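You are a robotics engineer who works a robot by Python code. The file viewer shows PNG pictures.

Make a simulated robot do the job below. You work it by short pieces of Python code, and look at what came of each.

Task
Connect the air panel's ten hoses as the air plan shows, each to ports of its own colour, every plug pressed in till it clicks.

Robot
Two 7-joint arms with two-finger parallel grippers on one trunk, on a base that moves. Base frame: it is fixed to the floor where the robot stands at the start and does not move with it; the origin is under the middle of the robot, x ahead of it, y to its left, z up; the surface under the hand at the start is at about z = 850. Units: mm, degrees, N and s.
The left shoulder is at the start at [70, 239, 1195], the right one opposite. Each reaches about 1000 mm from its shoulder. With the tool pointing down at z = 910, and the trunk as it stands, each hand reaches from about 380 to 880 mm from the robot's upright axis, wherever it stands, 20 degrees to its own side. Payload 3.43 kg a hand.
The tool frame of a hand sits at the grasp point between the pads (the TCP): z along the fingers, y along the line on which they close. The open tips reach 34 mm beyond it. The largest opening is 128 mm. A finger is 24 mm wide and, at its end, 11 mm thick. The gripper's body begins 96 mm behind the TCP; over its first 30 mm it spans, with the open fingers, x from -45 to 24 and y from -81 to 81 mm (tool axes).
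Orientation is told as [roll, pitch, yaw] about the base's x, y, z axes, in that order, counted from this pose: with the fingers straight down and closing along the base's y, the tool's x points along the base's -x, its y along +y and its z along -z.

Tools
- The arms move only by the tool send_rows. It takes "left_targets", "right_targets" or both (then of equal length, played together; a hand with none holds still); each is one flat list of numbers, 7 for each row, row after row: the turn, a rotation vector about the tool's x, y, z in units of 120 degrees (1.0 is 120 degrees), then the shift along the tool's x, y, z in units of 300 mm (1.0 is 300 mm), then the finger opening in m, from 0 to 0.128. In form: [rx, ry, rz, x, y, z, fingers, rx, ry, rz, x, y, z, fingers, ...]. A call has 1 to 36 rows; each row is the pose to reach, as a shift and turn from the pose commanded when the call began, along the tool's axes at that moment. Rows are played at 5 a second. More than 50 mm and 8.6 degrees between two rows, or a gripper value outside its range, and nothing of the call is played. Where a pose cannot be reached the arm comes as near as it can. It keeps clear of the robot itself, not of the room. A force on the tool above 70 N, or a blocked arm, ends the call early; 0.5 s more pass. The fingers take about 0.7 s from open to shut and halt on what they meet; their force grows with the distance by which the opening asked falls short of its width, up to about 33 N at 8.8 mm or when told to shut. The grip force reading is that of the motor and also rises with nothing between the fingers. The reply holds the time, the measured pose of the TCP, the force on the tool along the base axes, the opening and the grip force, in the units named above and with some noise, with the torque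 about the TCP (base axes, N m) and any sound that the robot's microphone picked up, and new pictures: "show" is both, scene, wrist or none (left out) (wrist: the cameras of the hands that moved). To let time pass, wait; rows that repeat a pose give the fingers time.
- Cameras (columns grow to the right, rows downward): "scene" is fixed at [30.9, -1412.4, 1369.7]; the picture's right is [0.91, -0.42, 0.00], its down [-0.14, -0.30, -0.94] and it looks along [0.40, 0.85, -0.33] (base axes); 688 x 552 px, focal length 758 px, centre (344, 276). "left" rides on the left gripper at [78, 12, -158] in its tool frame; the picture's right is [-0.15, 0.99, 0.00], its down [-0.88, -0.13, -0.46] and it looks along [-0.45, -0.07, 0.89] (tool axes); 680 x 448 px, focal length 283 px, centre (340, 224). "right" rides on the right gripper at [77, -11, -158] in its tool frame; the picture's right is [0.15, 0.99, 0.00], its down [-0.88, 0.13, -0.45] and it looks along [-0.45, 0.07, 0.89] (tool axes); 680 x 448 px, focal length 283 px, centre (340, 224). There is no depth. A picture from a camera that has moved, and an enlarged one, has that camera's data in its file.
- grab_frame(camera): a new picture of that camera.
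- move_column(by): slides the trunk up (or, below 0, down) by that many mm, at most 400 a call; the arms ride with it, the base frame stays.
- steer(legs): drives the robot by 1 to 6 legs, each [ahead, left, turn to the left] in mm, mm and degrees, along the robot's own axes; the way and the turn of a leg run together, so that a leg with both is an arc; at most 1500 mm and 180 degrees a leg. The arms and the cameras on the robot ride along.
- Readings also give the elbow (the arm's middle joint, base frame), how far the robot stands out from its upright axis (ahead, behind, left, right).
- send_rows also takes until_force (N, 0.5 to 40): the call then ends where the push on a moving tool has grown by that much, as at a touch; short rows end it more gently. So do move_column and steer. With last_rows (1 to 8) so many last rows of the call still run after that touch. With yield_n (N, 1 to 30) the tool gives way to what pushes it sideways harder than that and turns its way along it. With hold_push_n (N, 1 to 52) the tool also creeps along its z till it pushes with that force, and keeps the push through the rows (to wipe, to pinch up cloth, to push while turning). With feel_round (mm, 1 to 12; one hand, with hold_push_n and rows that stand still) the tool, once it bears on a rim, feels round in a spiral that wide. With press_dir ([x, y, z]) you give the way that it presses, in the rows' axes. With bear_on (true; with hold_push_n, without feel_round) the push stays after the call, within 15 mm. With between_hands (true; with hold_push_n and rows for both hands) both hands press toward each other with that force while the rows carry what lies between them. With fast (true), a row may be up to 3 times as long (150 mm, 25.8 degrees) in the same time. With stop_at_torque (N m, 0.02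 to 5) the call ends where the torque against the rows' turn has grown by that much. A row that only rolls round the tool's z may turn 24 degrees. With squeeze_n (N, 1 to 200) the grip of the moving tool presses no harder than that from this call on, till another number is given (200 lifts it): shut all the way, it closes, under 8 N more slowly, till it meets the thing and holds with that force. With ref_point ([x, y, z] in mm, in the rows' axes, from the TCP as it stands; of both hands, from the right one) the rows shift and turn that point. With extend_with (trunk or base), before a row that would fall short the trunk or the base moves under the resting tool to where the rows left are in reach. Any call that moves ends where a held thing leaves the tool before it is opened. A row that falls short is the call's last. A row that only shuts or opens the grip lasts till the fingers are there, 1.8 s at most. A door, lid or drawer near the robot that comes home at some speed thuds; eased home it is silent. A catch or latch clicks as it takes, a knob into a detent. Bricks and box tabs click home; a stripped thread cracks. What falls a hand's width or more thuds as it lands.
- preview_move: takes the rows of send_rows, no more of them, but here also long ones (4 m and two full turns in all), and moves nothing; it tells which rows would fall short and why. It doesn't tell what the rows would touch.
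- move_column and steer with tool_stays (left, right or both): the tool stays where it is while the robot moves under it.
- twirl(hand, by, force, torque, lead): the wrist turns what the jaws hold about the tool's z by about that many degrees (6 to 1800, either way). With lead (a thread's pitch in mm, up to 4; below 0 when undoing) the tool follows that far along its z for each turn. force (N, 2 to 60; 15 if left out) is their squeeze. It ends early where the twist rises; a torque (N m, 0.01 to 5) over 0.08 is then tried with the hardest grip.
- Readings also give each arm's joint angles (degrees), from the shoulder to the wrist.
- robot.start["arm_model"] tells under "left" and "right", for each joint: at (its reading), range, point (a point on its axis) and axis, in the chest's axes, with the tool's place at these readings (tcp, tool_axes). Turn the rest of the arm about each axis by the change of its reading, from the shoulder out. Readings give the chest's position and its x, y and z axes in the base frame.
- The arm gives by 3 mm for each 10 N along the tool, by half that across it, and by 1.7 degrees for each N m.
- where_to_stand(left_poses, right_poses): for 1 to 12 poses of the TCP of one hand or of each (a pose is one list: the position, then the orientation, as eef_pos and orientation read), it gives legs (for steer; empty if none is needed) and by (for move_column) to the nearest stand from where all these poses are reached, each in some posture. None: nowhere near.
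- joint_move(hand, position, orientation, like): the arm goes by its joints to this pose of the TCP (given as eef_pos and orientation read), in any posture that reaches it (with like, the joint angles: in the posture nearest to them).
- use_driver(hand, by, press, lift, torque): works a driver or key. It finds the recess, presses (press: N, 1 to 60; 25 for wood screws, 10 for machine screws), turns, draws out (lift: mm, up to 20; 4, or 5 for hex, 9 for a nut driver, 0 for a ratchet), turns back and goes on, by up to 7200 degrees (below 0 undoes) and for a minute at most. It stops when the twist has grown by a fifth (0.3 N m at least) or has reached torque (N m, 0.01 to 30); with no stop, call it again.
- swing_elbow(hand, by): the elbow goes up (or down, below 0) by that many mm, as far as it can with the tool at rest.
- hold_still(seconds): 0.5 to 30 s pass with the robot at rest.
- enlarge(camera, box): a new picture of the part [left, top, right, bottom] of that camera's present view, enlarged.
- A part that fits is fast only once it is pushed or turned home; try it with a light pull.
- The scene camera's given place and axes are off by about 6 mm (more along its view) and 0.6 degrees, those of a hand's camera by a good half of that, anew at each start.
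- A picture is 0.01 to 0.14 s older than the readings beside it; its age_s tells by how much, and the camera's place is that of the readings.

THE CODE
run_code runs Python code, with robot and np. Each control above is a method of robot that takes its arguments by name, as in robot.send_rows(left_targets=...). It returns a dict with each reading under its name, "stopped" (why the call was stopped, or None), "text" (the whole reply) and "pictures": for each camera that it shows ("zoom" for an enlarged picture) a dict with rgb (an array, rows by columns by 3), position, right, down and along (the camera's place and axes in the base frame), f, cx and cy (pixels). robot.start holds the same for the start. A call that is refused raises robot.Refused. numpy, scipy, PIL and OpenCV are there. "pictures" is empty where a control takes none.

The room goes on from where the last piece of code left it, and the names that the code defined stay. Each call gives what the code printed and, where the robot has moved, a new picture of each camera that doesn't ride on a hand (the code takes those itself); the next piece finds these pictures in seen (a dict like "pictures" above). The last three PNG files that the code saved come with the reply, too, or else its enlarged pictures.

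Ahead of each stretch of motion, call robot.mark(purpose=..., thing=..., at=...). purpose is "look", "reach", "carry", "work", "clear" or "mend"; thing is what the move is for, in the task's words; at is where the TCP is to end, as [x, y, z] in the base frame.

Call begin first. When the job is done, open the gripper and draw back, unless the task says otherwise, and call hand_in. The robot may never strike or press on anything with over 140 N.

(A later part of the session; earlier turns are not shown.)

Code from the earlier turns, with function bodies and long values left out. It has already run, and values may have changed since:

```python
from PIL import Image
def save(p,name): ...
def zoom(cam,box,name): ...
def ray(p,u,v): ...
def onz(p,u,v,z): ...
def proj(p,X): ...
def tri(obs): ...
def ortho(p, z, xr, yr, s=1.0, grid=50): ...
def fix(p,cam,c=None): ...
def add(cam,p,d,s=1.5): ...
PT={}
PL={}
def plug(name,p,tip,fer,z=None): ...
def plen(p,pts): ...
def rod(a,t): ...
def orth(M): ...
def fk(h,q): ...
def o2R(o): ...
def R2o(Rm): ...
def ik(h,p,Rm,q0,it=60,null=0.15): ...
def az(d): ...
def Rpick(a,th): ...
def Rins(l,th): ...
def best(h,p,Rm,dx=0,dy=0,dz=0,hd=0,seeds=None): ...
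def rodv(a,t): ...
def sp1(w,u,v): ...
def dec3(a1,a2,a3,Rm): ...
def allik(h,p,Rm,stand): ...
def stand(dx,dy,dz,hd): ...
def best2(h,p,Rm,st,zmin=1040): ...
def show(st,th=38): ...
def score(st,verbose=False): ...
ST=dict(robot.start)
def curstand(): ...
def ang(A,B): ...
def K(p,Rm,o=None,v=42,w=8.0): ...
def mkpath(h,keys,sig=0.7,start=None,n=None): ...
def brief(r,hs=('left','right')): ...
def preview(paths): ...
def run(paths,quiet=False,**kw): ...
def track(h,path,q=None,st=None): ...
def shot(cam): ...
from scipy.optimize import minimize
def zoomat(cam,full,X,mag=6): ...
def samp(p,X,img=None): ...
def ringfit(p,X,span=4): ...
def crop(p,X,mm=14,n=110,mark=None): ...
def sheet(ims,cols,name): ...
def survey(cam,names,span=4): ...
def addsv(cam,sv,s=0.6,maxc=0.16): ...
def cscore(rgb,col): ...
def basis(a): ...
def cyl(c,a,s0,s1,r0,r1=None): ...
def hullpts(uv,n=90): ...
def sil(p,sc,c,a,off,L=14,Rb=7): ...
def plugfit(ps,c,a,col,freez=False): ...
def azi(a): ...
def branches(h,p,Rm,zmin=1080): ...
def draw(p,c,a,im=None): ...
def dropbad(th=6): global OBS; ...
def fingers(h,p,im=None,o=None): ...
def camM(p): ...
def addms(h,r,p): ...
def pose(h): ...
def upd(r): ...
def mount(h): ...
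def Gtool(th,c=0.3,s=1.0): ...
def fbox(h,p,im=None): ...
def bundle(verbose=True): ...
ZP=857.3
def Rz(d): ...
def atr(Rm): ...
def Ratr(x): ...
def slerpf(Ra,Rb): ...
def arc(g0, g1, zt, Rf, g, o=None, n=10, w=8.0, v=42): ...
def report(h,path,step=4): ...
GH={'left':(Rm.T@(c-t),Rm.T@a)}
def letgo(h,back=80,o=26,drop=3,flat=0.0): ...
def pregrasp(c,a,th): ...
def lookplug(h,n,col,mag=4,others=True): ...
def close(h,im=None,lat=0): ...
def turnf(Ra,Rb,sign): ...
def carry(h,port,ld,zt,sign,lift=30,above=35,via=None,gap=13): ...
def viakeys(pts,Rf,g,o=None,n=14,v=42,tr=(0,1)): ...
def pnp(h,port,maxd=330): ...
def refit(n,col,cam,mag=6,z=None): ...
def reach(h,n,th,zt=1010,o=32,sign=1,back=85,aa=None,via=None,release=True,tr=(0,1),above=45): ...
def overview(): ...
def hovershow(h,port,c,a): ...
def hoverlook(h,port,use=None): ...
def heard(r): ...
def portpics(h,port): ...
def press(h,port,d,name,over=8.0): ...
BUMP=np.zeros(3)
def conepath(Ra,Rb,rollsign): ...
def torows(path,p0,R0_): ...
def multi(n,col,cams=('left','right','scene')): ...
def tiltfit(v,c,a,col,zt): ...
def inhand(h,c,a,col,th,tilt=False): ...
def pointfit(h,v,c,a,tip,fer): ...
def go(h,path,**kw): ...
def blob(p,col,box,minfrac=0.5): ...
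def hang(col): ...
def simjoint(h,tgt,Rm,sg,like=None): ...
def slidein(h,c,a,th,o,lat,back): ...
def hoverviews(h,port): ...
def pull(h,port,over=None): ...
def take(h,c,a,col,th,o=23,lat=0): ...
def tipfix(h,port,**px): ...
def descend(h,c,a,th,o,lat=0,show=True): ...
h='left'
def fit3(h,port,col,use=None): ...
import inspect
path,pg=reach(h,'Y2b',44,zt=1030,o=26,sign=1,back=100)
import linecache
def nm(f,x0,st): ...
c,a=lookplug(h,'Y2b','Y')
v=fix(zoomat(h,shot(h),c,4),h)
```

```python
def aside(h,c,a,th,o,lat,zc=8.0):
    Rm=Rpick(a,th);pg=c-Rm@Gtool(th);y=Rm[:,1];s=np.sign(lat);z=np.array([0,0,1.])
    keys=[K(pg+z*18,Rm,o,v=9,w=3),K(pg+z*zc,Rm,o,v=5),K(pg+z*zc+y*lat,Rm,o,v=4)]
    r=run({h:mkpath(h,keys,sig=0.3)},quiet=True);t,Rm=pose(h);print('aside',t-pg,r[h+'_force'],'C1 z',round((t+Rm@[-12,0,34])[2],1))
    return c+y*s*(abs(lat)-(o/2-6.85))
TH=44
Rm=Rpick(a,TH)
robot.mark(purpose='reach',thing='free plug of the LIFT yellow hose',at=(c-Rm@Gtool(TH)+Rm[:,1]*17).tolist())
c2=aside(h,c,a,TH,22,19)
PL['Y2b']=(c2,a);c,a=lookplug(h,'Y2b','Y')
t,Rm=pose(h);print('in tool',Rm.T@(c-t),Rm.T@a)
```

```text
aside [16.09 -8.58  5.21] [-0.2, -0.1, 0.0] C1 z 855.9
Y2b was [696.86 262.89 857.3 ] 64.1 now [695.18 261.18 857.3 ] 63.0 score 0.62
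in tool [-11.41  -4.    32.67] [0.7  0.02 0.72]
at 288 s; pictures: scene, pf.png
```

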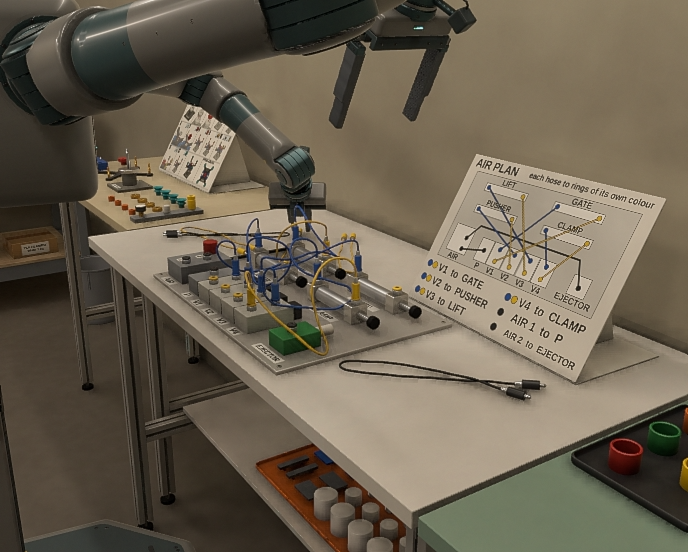

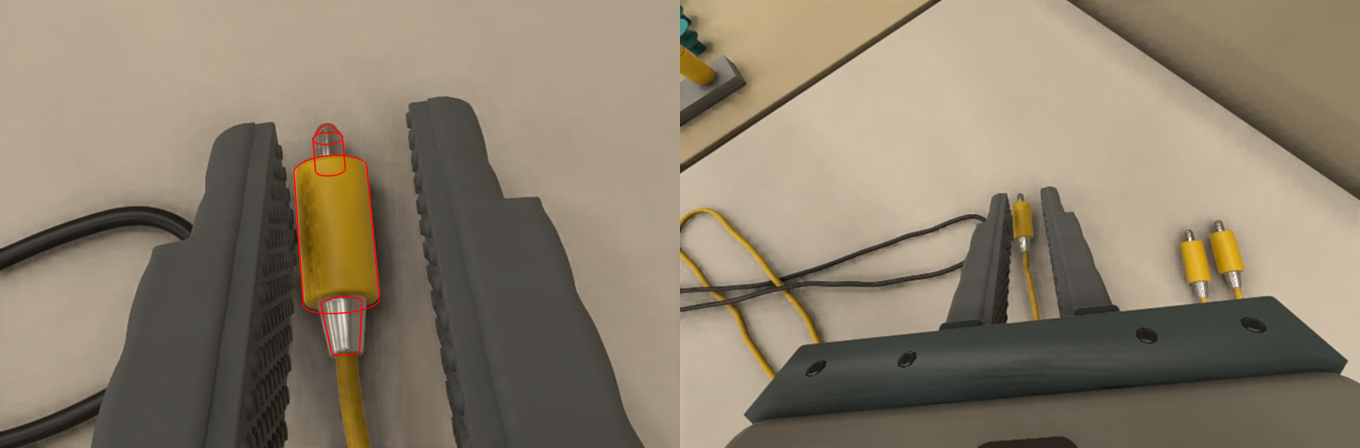

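```python
ok=take(h,c,a,'Y',TH,22,3.6);print(ok,GH[h])
path=carry(h,'V3y',30,1090,-1,via=[[600,190,1060],[500,30,1100],[420,-140,1050]])
print(len(path));print(preview({h:path}))
for p,Rm,o in path[::2]: print(np.round(p+Rm@GH[h][0]),np.round(Rm@GH[h][1],2))
```

```text
down: stopped [-0.52 -0.7  -0.57] F [-0.1, 0.7, -0.1] C1 z 849.2
tilt fit 17.2 0.56 flat score 0.69
in tool [-6.15 -3.64 30.34] [ 0.69 -0.    0.72]
closed 12.5 33.3 [-0.3, 0.3, -0.8]
True (array([-6.15,  0.  , 30.34]), array([0.69, 0.  , 0.72]))
22
every row is in reach
[696. 262. 866.] [ 0.46  0.89 -0.  ]
[684. 257. 918.] [ 0.47  0.88 -0.06]
[651. 236. 990.] [ 0.49  0.84 -0.22]
[ 608.  196. 1050.] [ 0.5   0.76 -0.41]
[ 559.  132. 1083.] [ 0.46  0.65 -0.6 ]
[ 515.   57. 1097.] [ 0.41  0.54 -0.74]
[ 475.  -21. 1093.] [ 0.33  0.41 -0.85]
[ 440.  -96. 1070.] [ 0.23  0.27 -0.94]
[ 411. -162. 1028.] [ 0.11  0.12 -0.99]
[ 394. -202.  971.] [ 0.01  0.01 -1.  ]
[ 393. -206.  939.] [ 0.  0. -1.]
at 291 s; pictures: scene, pf.png, pg.png
```

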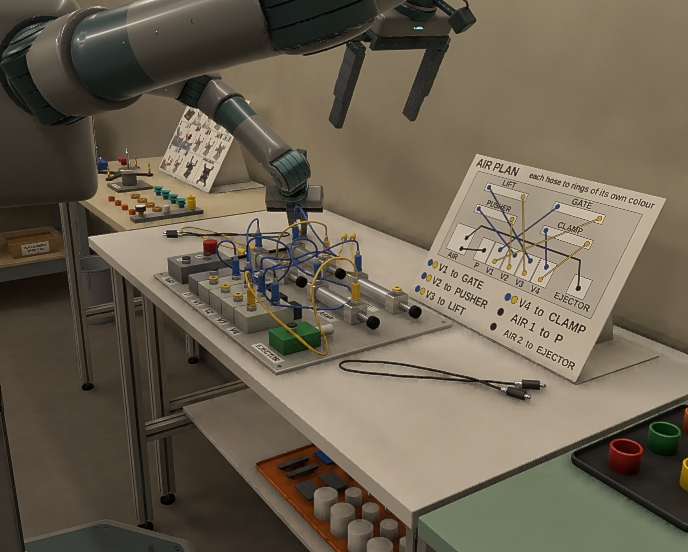

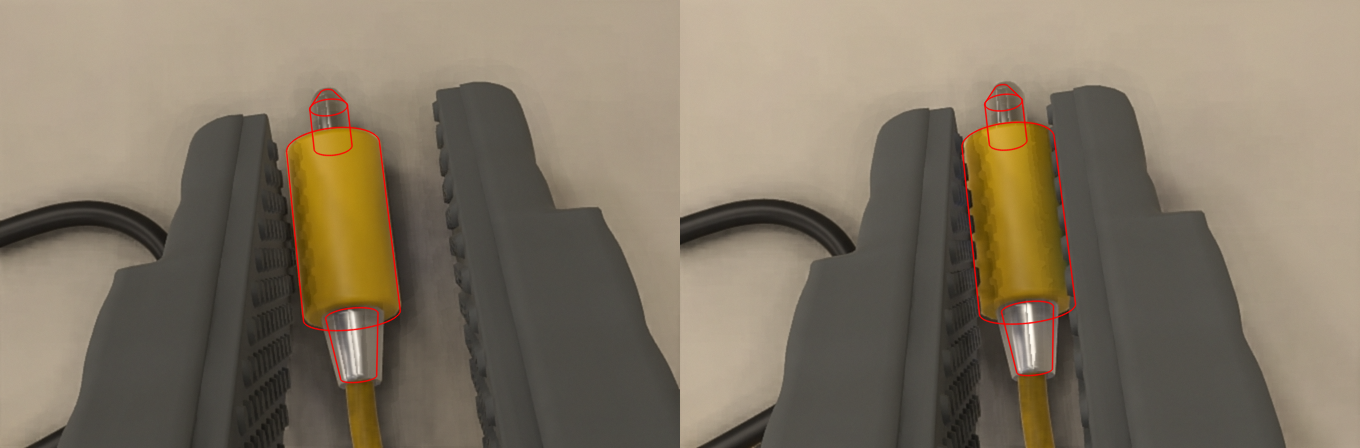

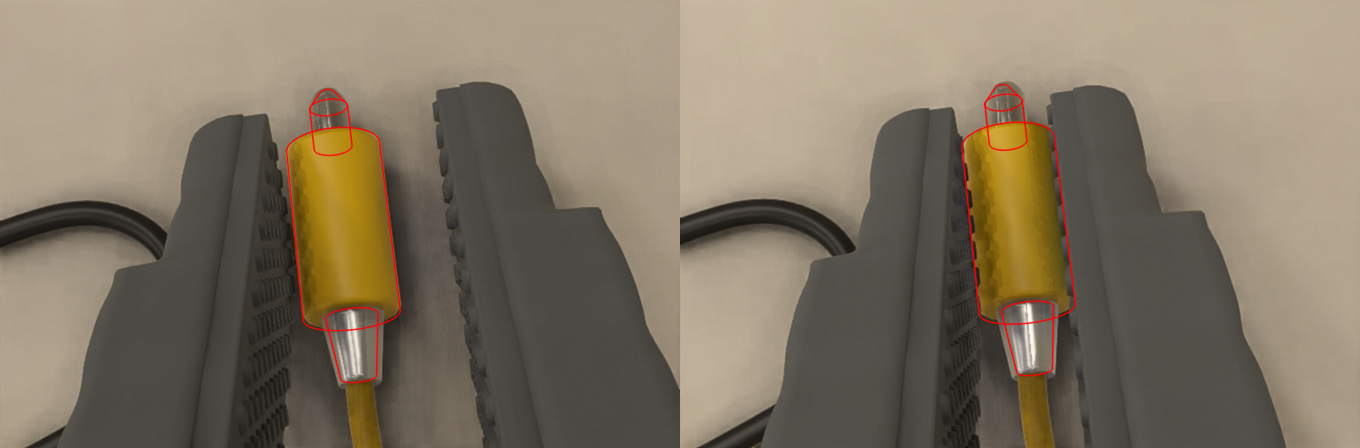

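```python
z=zoom('right',[300,90,440,210],'a.png')
for ld in (38,50,60,70,80,90):
    path=carry(h,'V3y',ld,1090,-1,via=[[600,190,1060],[500,30,1100],[420,-140,1050]])
    print(ld,end=' ');report(h,path)
```

```text
38 rows 22 max err 0.0 min margin 16 min elbow z 1177 end q [ 74.  20. -98. 109. -69.  58. 115.]
every row is in reach
50 rows 22 max err 0.0 min margin 16 min elbow z 1177 end q [ 74.  24. -99. 116. -78.  50. 130.]
every row is in reach
60 rows 22 max err 0.0 min margin 15 min elbow z 1160 end q [ 70.  27. -97. 122. -90.  47. 146.]
every row is in reach
70 rows 22 max err 0.0 min margin 3 min elbow z 1087 end q [  57.   29.  -83.  127. -105.   57.  161.]
every row is in reach
80 rows 22 max err 55.9 min margin 1 min elbow z 953 end q [  30.   22.  -54.  132. -119.   83.  162.]
left hand would fall short: row 17 (row 17: joint 3, 7 at its end (1 is at the shoulder); short by 40.0 mm and 6.0 degrees; another posture of the arm reaches the last pose; with extend_with the robot looks for a place from which the rows are in reach)
90 rows 22 max err 104.1 min margin 1 min elbow z 893 end q [  15.   11.  -41.  137. -131.   97.  161.]
left hand would fall short: row 15, 16, 17, 18, 19, 20, 21, 22 (row 15: joint 3, 7 at its end (1 is at the shoulder); short by 22.0 mm and 3.0 degrees; another posture of the arm reaches the last pose; with extend_with the robot looks for a place from which the rows are in reach)
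at 291 s; pictures: scene, a.png
```

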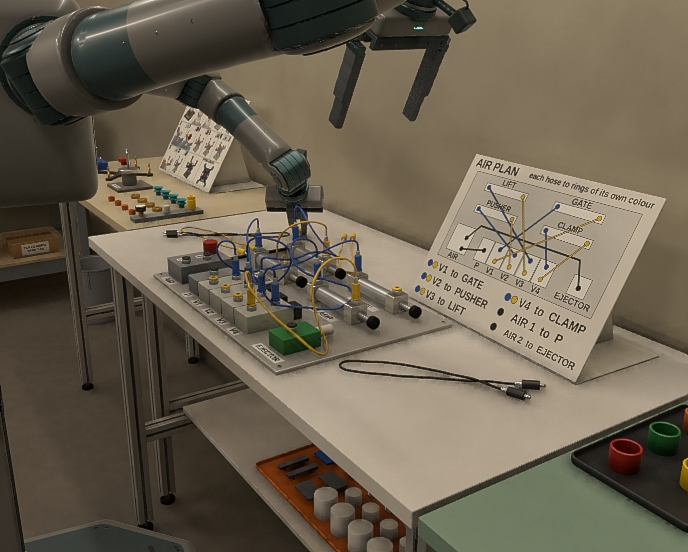

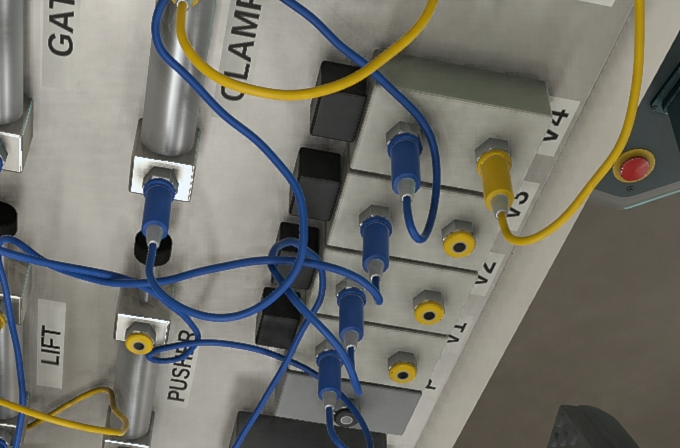

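```python
path=carry(h,'V3y',55,1090,-1,via=[[600,190,1060],[490,30,1100],[405,-150,1050]])
robot.mark(purpose='carry',thing='yellow LIFT hose plug to V3 yellow port',at=path[-1][0].tolist())
r=go(h,path)
d=hoverlook(h,'V3y')
```

```text
t 295.9 stopped: None
  left [407.8, -185.5, 955.5] [0.1, -44.0, -125.4] F [-0.6, -1.3, -0.8] T [0.07, -0.04, -0.04] open 12.5 grip 33.2 q [65.2, 26.3, -89.0, 119.5, -87.8, 56.0, 139.6] elb [482.2, 288.2, 1129.6]
  | left joints allow a turn about the tool's z of: [310.0, -30.0]
 ring left 0.008 [ 0.38 -1.02  1.02] ok
 ring scene 0.06 [-0.09 -0.01 -0.11] ok
 ring right 0.038 [-0.77  1.08  1.18] ok
 depth scene 2.0 score 0.63 0.01
 depth right 1.5 score 0.46 -0.12
lambda 1.75 port - tip [ -0.12  -0.17 -13.28] axis [ 0. -0. -1.]
at 296 s; pictures: scene, pf.png
```

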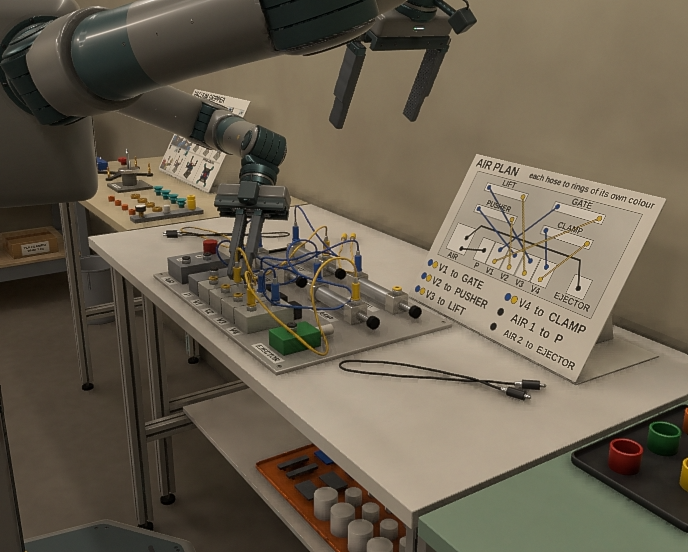

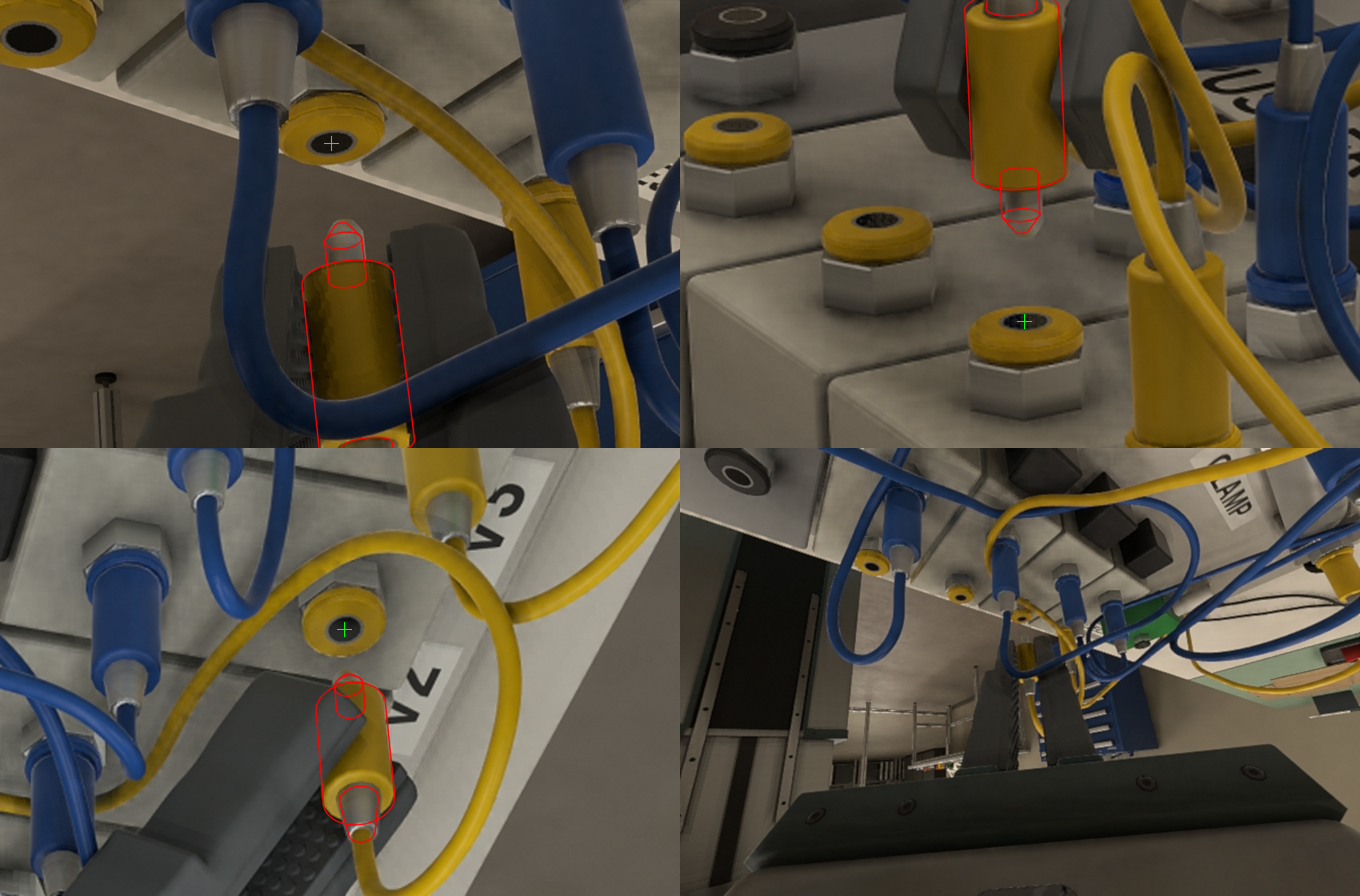

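```python
ok=press(h,'V3y',d+[0.2,0,0.3],'yellow LIFT hose plug into V3 yellow port',over=8.5);print(ok)
z1=zoom('right',[235,190,345,265],'b.png')
z2=zoom('scene',[150,200,400,300],'a.png')
```

```text
press: stopped None sank 24.7 of 22.5 F [-1.2, -0.8, 22.7] ['heard: snap']
pull: F [-0.7, -3.8, -6.9] rose 0.8 []
True
at 299 s; pictures: scene, pf.png, b.png, a.png
```

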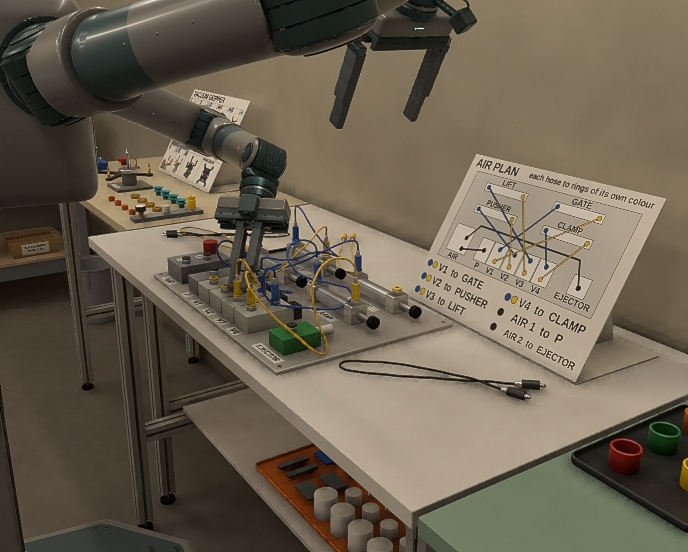

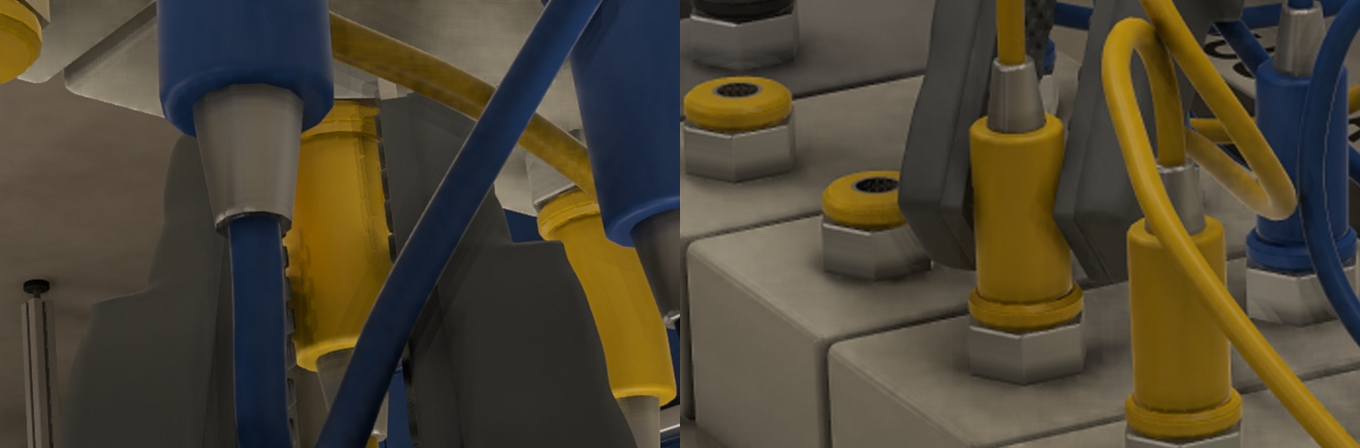

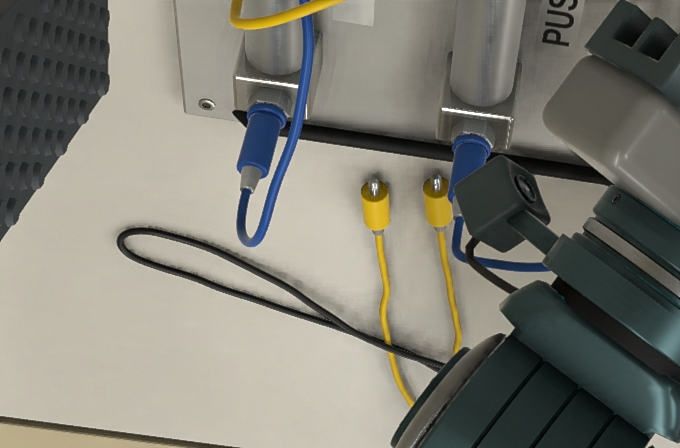

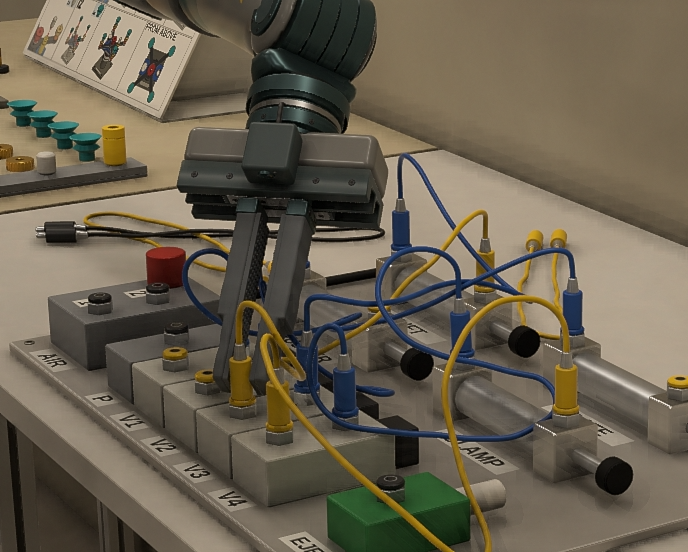

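```python
PL['K1b']=(np.array([405,362,ZP]),az(161));PL['K1a']=(np.array([407,383,ZP]),az(165))
print(robot.start['arm_model']['left'])
c,a=PL['K1b']
for th in (38,44):
    pg,pre,Rp=pregrasp(c,a,th);print(th);branches(h,pg,Rp)
```

```text
{'at': [-12.37, 123.24, 19.02, 121.85, -60.04, 76.67, -142.39], 'range': [[-66.0, 170.0], [-23.0, 147.0], [-147.0, 147.0], [2.0, 144.0], [-164.0, 164.0], [-115.0, 115.0], [-172.0, 172.0]], 'point': [[65.7, 161.5, 0.8], [65.7, 237.7, 1.0], [80.5, 345.0, 70.0], [147.2, 589.8, 233.2], [250.5, 546.0, 224.9], [427.5, 410.3, 173.0], [427.8, 410.5, 118.0]], 'axis': [[0.0, -1.0, -0.0015], [0.9776, 0.0003, -0.2107], [-0.1155, -0.8356, -0.5371], [0.152, 0.5195, -0.8408], [-0.7729, 0.5927, 0.2265], [0.6097, 0.7926, 0.006], [-0.0069, -0.0022, 1.0]], 'slides': [False, False, False, False, False, False, False], 'tcp': [429.1, 410.9, -62.9], 'tool_axes': [[-1.0, -0.0008, -0.0069], [-0.0009, 1.0, 0.0022], [0.0069, 0.0022, -1.0]]}
38
44
at 299 s; pictures: none, as the robot has not moved
```

```python
print('q now',ST['left_joint angles'])
for th in (38,50,60):
  for aa in (161,150):
    pg,pre,Rp=pregrasp(c,az(aa),th);print('pick',th,aa,branches(h,pg,Rp,zmin=1000))
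for port in ('A1','P'):
  for ld in (-60,-30,0,30,60,90,120,150,180):
    Ri=Rins(az(ld),38);print(port,ld,branches(h,PT[port]+[0,0,20]-Ri@Gtool(38),Ri,zmin=1000))
pg,pre,Rp=pregrasp(c,a,38);print('right',branches('right',pg,Rp,zmin=1000))
```

```text
q now [63.2, 26.3, -89.9, 118.1, -89.4, 55.3, 138.0]
pick 38 161 12 [  82   54 -123   94  -78  100 -160]   ||   16 [  87   52 -130   94  104  -96   19]
pick 38 150 10 [  79   53 -118   99  -87  104 -162]   ||   15 [  84   52 -126   99   96 -100   18]
pick 50 161 15 [  79   63 -113  104  -87   96 -157]   ||   22 [  86   61 -122  104   95  -92   23]
pick 50 150 11 [  86   59 -124  108  -90   93 -160]   ||   22 [  86   59 -124  108   90  -93   20]
pick 60 161 16 [  93   66 -129  111  -89   83 -155]   ||   27 [  85   68 -118  111   89  -87   25]
pick 60 150 11 [  93   65 -130  115  -94   84 -160]   ||   26 [  86   67 -120  115   84  -88   20]
A1 -60 22 [  94    7 -123  122  -73   84   48]   ||   22 [  94    7 -123  122  107  -84 -132]
A1 -30 25 [  87   21 -114  118  -70   85   62]   ||   25 [  87   21 -114  118  110  -85 -118]
A1 0 24 [ 73  36 -96 120 -72  88  82]   ||   24 [ 73  36 -96 120 108 -88 -98]
A1 30 18 [  94   43 -125  126  -64   52   91]   ||   18 [  94   43 -125  126  116  -52  -89]
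A1 60  8 [  94   55 -128  135  -80   37  122]   ||    8 [  94   55 -128  135  100  -37  -58]
A1 90 -   ||   -
A1 120 -   ||   -
A1 150 -   ||   -
A1 180 -   ||   -
P -60 22 [  91   -1 -118  108  -70   89   43]   ||   22 [  91   -1 -118  108  110  -89 -137]
P -30 29 [  87   11 -114  105  -65   85   59]   ||   29 [  87   11 -114  105  115  -85 -121]
P 0 35 [  83   23 -108  109  -64   77   78]   ||   35 [  83   23 -108  109  116  -77 -102]
P 30 26 [ 58  36 -76 117 -79  84 107]   ||   26 [ 58  36 -76 117 101 -84 -73]
P 60 14 [  93   42 -126  129  -80   32  130]   ||   14 [  93   42 -126  129  101  -32  -50]
P 90  1 [  88   48 -127  143 -137   32 -159]   ||    1 [  88   48 -127  143   43  -32   21]
P 120 -   ||   -
P 150 -   ||   -
P 180 -   ||   -
right -   ||   -
at 299 s; pictures: none, as the robot has not moved
```

```python
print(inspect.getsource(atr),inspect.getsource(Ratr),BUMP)
t,Rm=pose(h);th=40;pg,pre,Rp=pregrasp(c,a,th);print(atr(Rm),atr(Rp),ang(Rm,Rp))
def yawpitch(az0,el0,az1,el1):
    # orientation family: Rpick(az(a),e), e>90 = insertion-like
    return lambda t:Rpick(az(az0+(az1-az0)*t),el0+(el1-el0)*t)
print(ang(Rpick(az(55),90+44),Rm))
g=Gtool(th);first,st,keys=letgo(h,110,o=19,drop=2);g0=keys[-1]['p']+st[1]@g;g1=pre+Rp@g+[0,0,45]-a*15
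for mid in ([470,130,1090],[450,150,1060],[500,150,1060]):
  for pw in (1,0.6):
    Rf=lambda t:Rpick(az(55+(-199-55)*t),134+(th-134)*t**pw)
    ks=keys+viakeys([g0,mid,g1],Rf,g,22,n=20)+[K(pre,Rp,22,v=25)]
    path=first+mkpath(h,ks,start=st);print(mid,pw,end=' ');report(h,path)
```

```text
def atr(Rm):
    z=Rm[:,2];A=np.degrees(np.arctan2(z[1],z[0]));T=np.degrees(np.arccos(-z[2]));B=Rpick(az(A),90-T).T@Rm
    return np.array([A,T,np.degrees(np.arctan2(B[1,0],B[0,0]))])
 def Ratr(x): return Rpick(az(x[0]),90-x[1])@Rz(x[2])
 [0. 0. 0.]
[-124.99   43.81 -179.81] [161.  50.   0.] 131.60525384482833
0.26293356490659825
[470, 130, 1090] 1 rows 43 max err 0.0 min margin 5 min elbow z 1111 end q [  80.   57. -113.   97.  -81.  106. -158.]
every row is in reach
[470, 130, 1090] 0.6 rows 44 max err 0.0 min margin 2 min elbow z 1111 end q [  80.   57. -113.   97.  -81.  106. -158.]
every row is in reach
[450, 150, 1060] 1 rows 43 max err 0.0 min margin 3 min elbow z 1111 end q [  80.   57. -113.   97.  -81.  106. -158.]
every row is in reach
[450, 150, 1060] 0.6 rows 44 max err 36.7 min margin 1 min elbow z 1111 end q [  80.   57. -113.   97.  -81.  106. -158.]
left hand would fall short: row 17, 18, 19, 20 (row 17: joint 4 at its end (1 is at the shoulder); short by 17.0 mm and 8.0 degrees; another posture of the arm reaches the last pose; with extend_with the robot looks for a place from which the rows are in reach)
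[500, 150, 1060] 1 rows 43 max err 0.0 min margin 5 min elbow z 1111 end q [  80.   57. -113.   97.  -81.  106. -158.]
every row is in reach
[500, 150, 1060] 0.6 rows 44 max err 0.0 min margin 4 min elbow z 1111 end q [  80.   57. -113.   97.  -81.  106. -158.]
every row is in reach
at 299 s; pictures: scene
```

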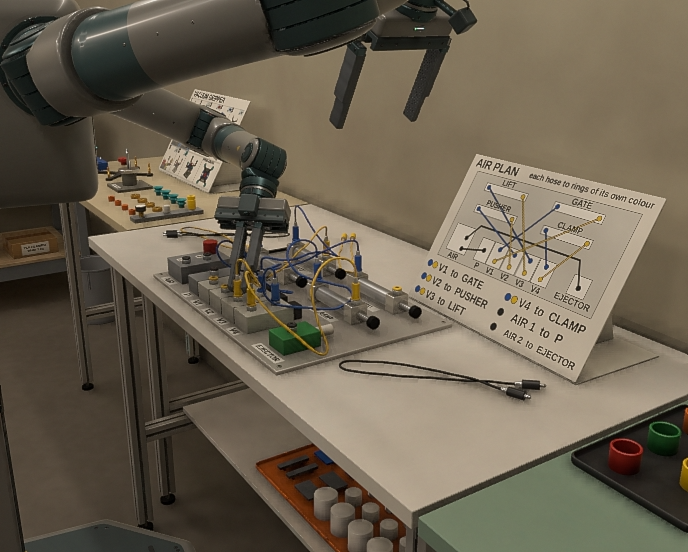

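```python
for mid in ([470,130,1080],[450,150,1060]):
    Rf=conepath(st[1],Rp,1)
    ks=keys+viakeys([g0,mid,g1],Rf,g,22,n=20)+[K(pre,Rp,22,v=25)]
    path=first+mkpath(h,ks,start=st);print(mid,end=' ');report(h,path)
for (p,Rm_,o),tr in list(zip(path,track(h,path)))[::3]: print(np.round(p+Rm_@g),np.round(atr(Rm_)),np.round(tr[0]))
```

```text
[470, 130, 1080] rows 39 max err 0.0 min margin 5 min elbow z 1111 end q [  81.   57. -115.   97.  -80.  105. -158.]
every row is in reach
[450, 150, 1060] rows 39 max err 0.0 min margin 5 min elbow z 1111 end q [  81.   57. -114.   97.  -80.  105. -158.]
every row is in reach
[ 392. -206.  913.] [-125.   44. -180.] [ 63.  26. -89. 117. -89.  56. 137.]
[ 411. -179.  946.] [-125.   44. -180.] [ 65.  30. -86. 119. -84.  59. 134.]
[ 438. -123. 1004.] [-128.   44. -173.] [ 70.  36. -82. 118. -71.  65. 119.]
[ 443.  -67. 1029.] [-135.   45. -155.] [ 72.  40. -79. 116. -63.  74.  90.]
[ 446.  -13. 1046.] [-142.   45. -137.] [ 73.  44. -78. 113. -57.  83.  61.]
[ 448.   40. 1055.] [-150.   46. -119.] [ 75.  46. -79. 110. -53.  91.  33.]
[ 450.   92. 1059.] [-157.   47. -101.] [ 79.  49. -83. 107. -51.  98.   5.]
[ 450.  142. 1060.] [-165.   47.  -83.] [ 83.  51. -89. 105. -50. 103. -24.]
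[ 449.  191. 1053.] [-172.   48.  -65.] [ 88.  53. -96. 103. -52. 107. -53.]
[ 446.  238. 1032.] [-180.   48.  -47.] [  91.   54. -104.  102.  -56.  109.  -83.]
[441. 284. 999.] [173.  49. -29.] [  91.   55. -111.  101.  -63.  110. -113.]
[435. 329. 957.] [165.  50. -10.] [  89.   56. -114.   99.  -71.  109. -142.]
[421. 356. 901.] [161.  50.  -0.] [  83.   57. -115.   97.  -79.  106. -158.]
at 299 s; pictures: scene
```

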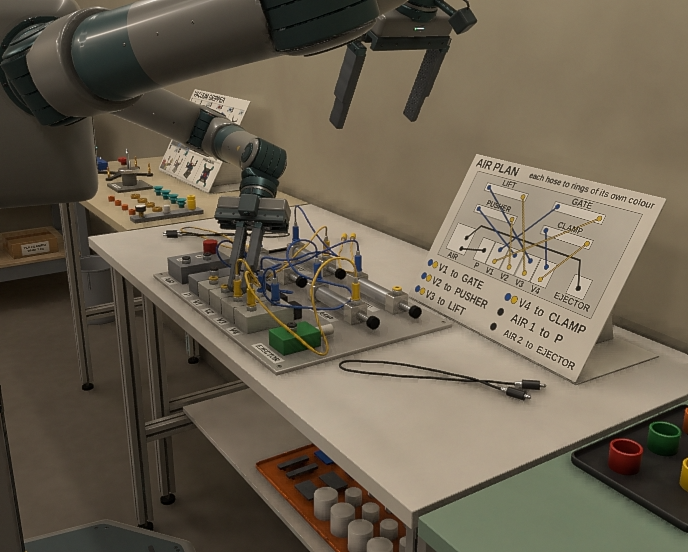

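```python
th=TH=44;g=Gtool(th);pg,pre,Rp=pregrasp(c,a,th);g1=pre+Rp@g+[0,0,45]-a*15
first,st,keys=letgo(h,110,o=19,drop=2);g0=keys[-1]['p']+st[1]@g
ks=keys+viakeys([g0,[460,140,1060],g1],conepath(st[1],Rp,1),g,22,n=20)+[K(pre,Rp,22,v=25)]
path=first+mkpath(h,ks,start=st,n=35);report(h,path)
print(max(ang(p[1],q[1]) for p,q in zip(path,path[1:])))
if max(ang(p[1],q[1]) for p,q in zip(path,path[1:]))>8.5: path=first+mkpath(h,ks,start=st)
robot.mark(purpose='reach',thing='black hose plug',at=pg.tolist())
r=go(h,path)
v=fix(zoomat(h,shot(h),c,4),h);sheet([v['rgb'],shot(h)['rgb']],2,'a.png')
z1=zoom('right',[260,205,370,280],'b.png')
```

```text
rows 36 max err 0.0 min margin 6 min elbow z 1111 end q [  81.   59. -113.  100.  -82.  103. -157.]
every row is in reach
8.712163138767185
t 308.6 stopped: None
  left [431.5, 351.6, 912.5] [-0.6, 46.1, -19.3] F [0.6, 0.4, -0.6] T [0.0, -0.02, 0.05] open 22.4 grip 0.1 q [84.0, 59.0, -116.6, 100.6, -80.7, 101.6, -157.1] elb [361.8, 479.4, 1251.0]
  | left joints allow a turn about the tool's z of: [10.0, -330.0]
at 309 s; pictures: scene, a.png, b.png
```

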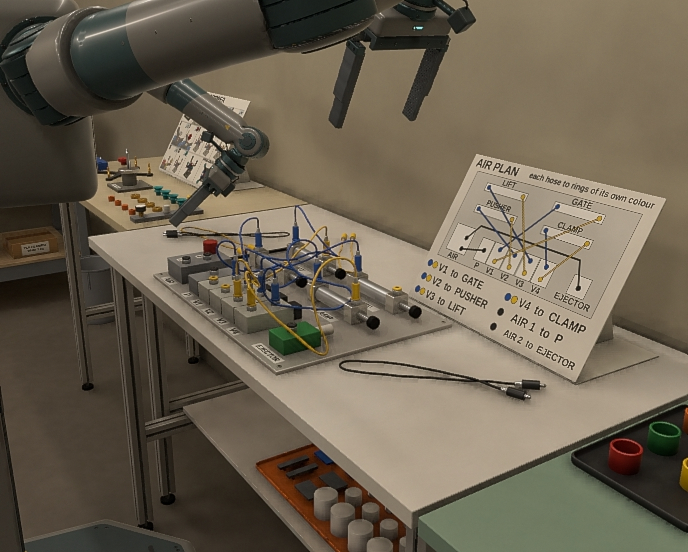

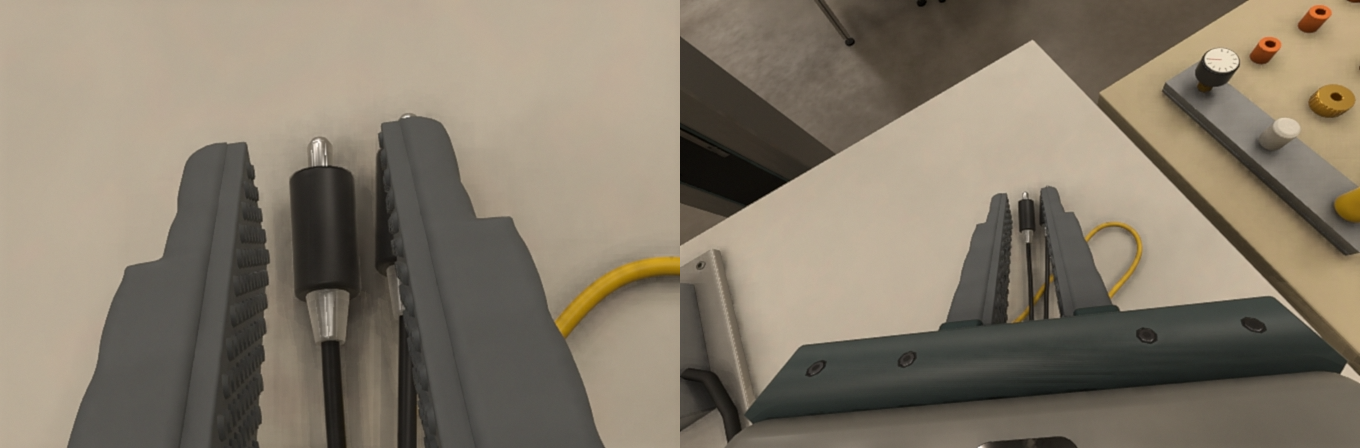

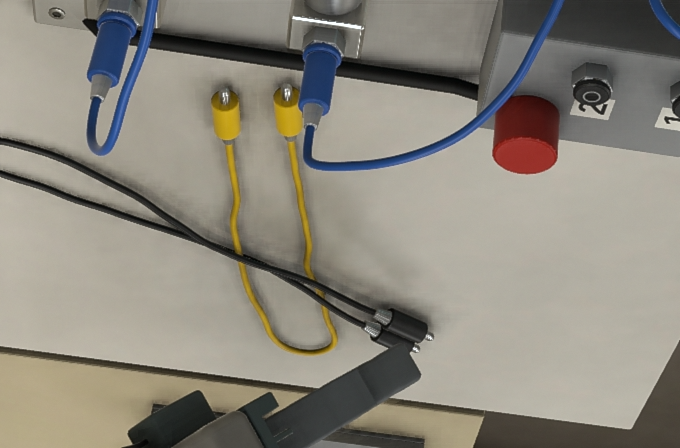

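```python
c,a=lookplug(h,'K1b','K')
t,Rm=pose(h);V=v
tip=onz(V,408,116,ZP);fer=onz(V,404,315,ZP);print('K1a tip',tip,'fer',fer,'rel',Rpick(a,TH)[:,1]@(tip-c),Rpick(a,TH)[:,1]@(fer-c),a@(tip-c),a@(fer-c))
for uv in ((335,445),(406,445)): X=onz(V,*uv,853);print('hose',Rpick(a,TH)[:,1]@(X-c),a@(X-c))
z1=zoom('right',[288,240,332,268],'b.png')
```

```text
K1b was [405.  362.  857.3] 161.0 now [406.21 358.43 857.3 ] 158.2 score 0.48
K1a tip [389.36 385.73 857.3 ] fer [428.43 365.46 857.3 ] rel 19.09237445871866 14.772912659822923 25.781661912437993 -18.025171862915812
hose -0.9323194505018578 -42.404208815931746
hose 13.063088413100918 -43.35425303546272
at 309 s; pictures: pf.png, b.png
```

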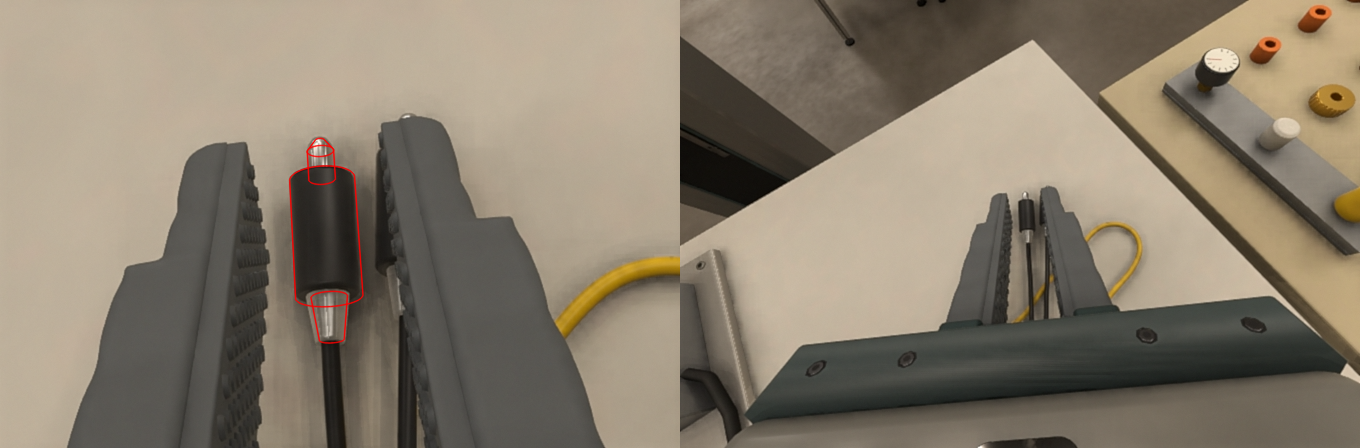

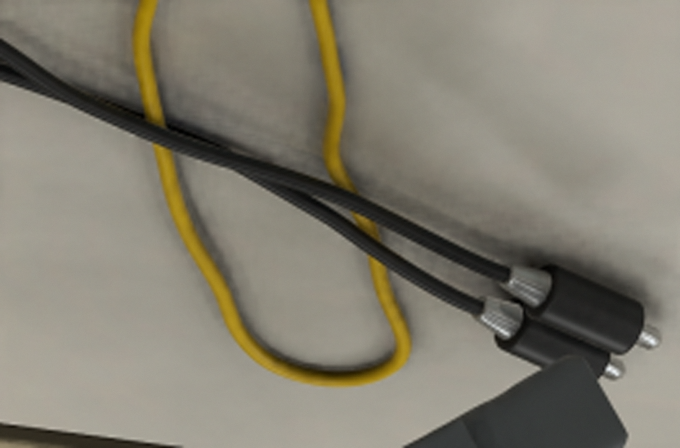

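```python
a=az(159);Rm=Rpick(a,TH);Y=Rm[:,1];pg=c-Rm@Gtool(TH)
robot.mark(purpose='reach',thing='black hose plug',at=pg.tolist())
descend(h,c-a*27,a,TH,22,lat=-9.6)
v1=fix(zoomat(h,shot(h),c-a*10,4),h)
t,Rm=pose(h);print('C1 z',(t+Rm@[-12,0,34])[2],'lat',Y@(t-pg))
sheet([v1['rgb']],1,'a.png')
```

```text
down: stopped [-0.52 -0.77  0.29] F [0.6, -0.1, 0.7] C1 z 850.1
C1 z 850.1431329029558 lat -10.503209118257443
at 313 s; pictures: scene, a.png
```

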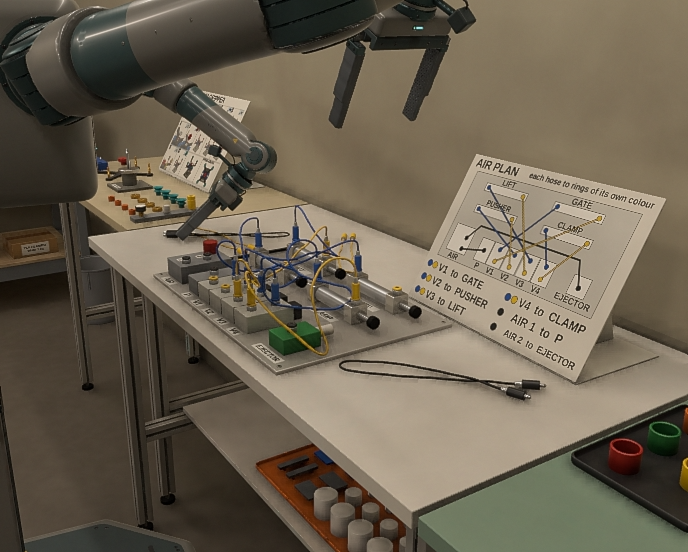

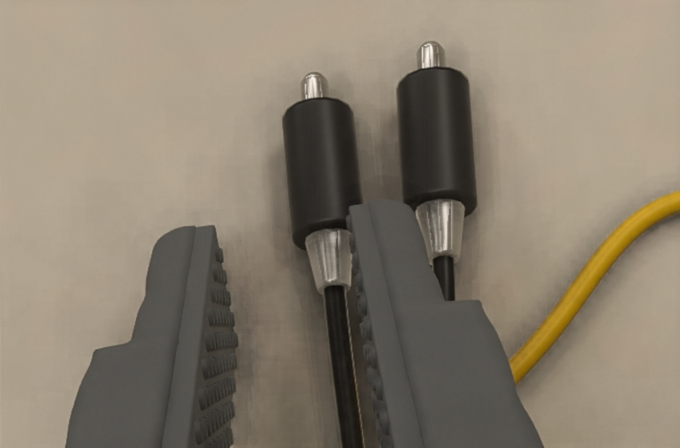

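```python
c,a_,s=plugfit([v1],c,a,'K');print(c,azi(a_),s)
t,Rm=pose(h);pg=c-Rm@Gtool(TH);lat0=Y@(t-pg);back=a@(pg-t);print(lat0,back)
up=np.array([0,0,1.0])
keys=[K(t+up+Y*(3.5-lat0),Rm,24,v=5),K(t+up+Y*(2.5-lat0)+a*back*0.6,Rm,24,v=6),K(t+up*0.1+Y*(0.5-lat0)+a*back,Rm,24,v=5)]
r=run({h:mkpath(h,keys,sig=0.3)},quiet=True);print(r[h+'_force'])
im=inhand(h,c,a,'K',TH);Image.fromarray(im).save('pf.png');print(Gtool(TH))
```

```text
[405.26 356.49 857.3 ] 157.6 0.5407774448394775
-8.392364910273182 26.826591627931002
[-0.3, -0.5, -0.1]
tilt fit -1.8 0.36 flat score 0.39
in tool [-5.25 -0.49 31.29] [0.69 0.03 0.72]
[-6.59  0.   30.17]
at 315 s; pictures: scene, pf.png
```

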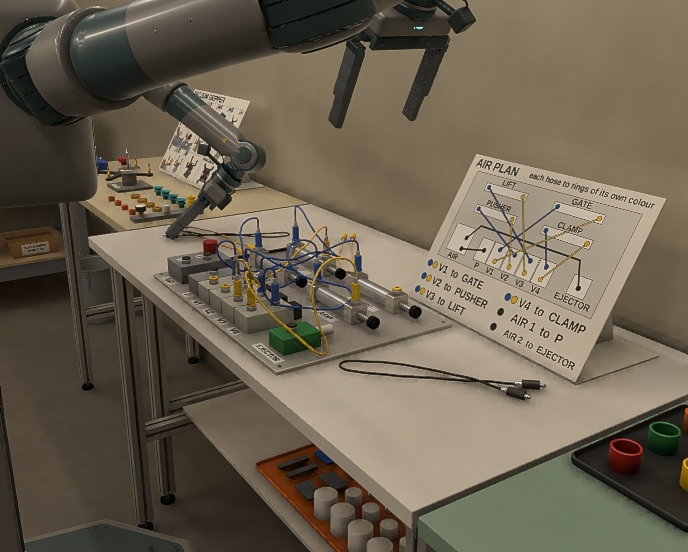

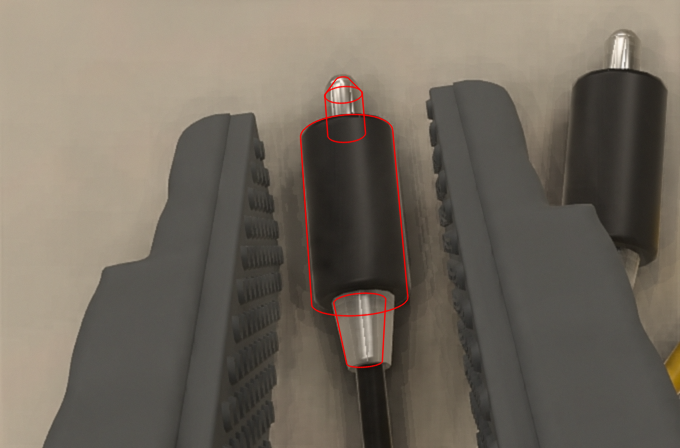

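```python
t,Rm=pose(h);r=run({h:[(t+a*1.3+[0,0,0.2],Rm,0)]*2},quiet=True);print('closed',r[h+'_opening'],r[h+'_grip_force'],r[h+'_force'])
g,at=GH[h];g=g-(Rm.T@(pose(h)[0]-t))*[1,0,1];GH[h]=(g,at);print(GH[h])
t,Rm=pose(h);v=fix(zoomat(h,shot(h),t+Rm@g,5),h);sheet([draw(v,t+Rm@g,Rm@at)],1,'pf.png')
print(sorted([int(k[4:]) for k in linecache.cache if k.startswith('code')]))
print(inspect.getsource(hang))
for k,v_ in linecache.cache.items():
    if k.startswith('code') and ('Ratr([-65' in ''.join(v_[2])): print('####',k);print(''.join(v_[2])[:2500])
```

```text
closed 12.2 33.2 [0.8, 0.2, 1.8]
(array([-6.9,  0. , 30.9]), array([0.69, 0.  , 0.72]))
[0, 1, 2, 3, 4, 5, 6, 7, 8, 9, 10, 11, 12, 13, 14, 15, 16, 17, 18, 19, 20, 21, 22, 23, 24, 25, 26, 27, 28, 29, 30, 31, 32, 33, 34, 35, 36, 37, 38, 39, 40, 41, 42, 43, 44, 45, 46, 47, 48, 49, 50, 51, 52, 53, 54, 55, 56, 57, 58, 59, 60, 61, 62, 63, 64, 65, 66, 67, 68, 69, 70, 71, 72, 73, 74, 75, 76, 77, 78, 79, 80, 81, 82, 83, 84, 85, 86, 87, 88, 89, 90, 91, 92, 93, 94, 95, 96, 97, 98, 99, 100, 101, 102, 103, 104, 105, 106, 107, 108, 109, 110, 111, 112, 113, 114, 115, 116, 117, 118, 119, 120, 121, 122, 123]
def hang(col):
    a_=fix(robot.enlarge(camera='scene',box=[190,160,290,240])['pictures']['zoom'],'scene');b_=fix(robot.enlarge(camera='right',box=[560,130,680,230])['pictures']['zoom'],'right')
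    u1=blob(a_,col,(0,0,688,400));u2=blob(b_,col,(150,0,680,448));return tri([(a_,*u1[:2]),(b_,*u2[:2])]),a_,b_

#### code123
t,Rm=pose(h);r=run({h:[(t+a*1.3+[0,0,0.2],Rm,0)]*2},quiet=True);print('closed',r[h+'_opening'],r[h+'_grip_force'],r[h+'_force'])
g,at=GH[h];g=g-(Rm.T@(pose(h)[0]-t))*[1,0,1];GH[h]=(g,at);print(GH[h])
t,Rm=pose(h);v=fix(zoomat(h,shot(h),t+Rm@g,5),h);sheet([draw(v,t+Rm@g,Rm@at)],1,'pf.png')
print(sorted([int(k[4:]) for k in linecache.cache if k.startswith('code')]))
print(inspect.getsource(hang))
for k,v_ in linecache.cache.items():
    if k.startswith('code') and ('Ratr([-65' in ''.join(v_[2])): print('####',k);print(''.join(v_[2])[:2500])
at 315 s; pictures: scene, pf.png
```

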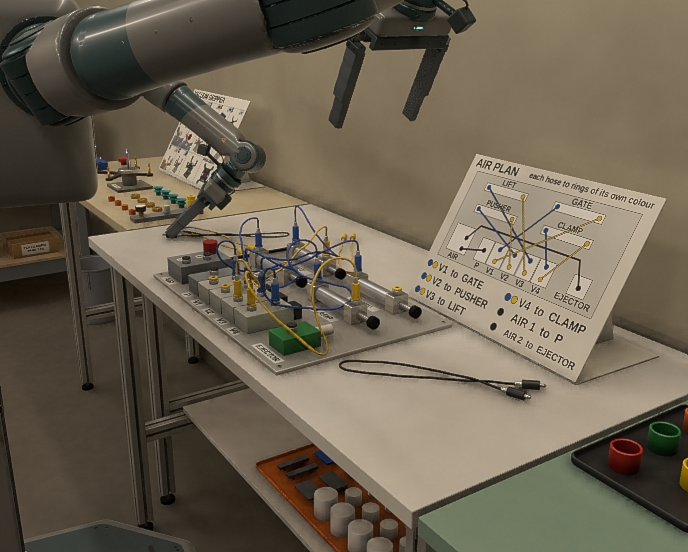

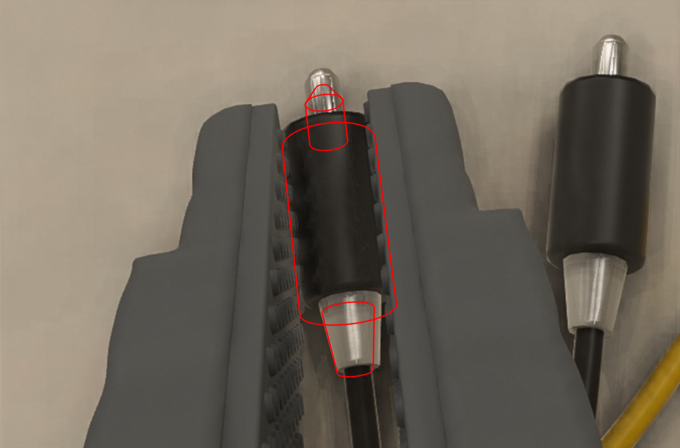

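```python
t,Rm=pose(h);zt=850.0
im=inhand(h,t+Rm@g+a*2,a,'K',TH);Image.fromarray(im).save('pf.png')
g,at=GH[h];c=t+Rm@g
for top in ([640,270,1370],[600,270,1370]):
  for Rt in (Ratr([-65,55,0]),Ratr([-90,50,0])):
    Rf=conepath(Rm,Rt,0)
    keys=[K(t+[0,0,25],Rm,0,v=20)]+viakeys([c+[0,0,25],[480,335,1060],[560,305,1230],top],Rf,g,v=36)
    path=mkpath(h,keys);print(top,atr(Rt));report(h,path)
```

```text
tilt fit 25.4 0.29 flat score 0.27
in tool [-5.31 -0.26 31.24] [0.69 0.03 0.72]
[640, 270, 1370] [-65.  55.   0.]
rows 21 max err 0.0 min margin 2 min elbow z 1237 end q [114.  73. -84.  89. -45.  78. -40.]
every row is in reach
[640, 270, 1370] [-90.  50.   0.]
rows 19 max err 6.5 min margin 1 min elbow z 1237 end q [119.  61. -95.  68. -34.  99. -66.]
every row is in reach
[600, 270, 1370] [-65.  55.   0.]
rows 21 max err 0.0 min margin 2 min elbow z 1237 end q [114.  78. -81.  96. -45.  78. -37.]
every row is in reach
[600, 270, 1370] [-90.  50.   0.]
rows 19 max err 4.6 min margin 1 min elbow z 1237 end q [120.  66. -93.  77. -34.  98. -62.]
every row is in reach
at 315 s; pictures: scene, pf.png
```

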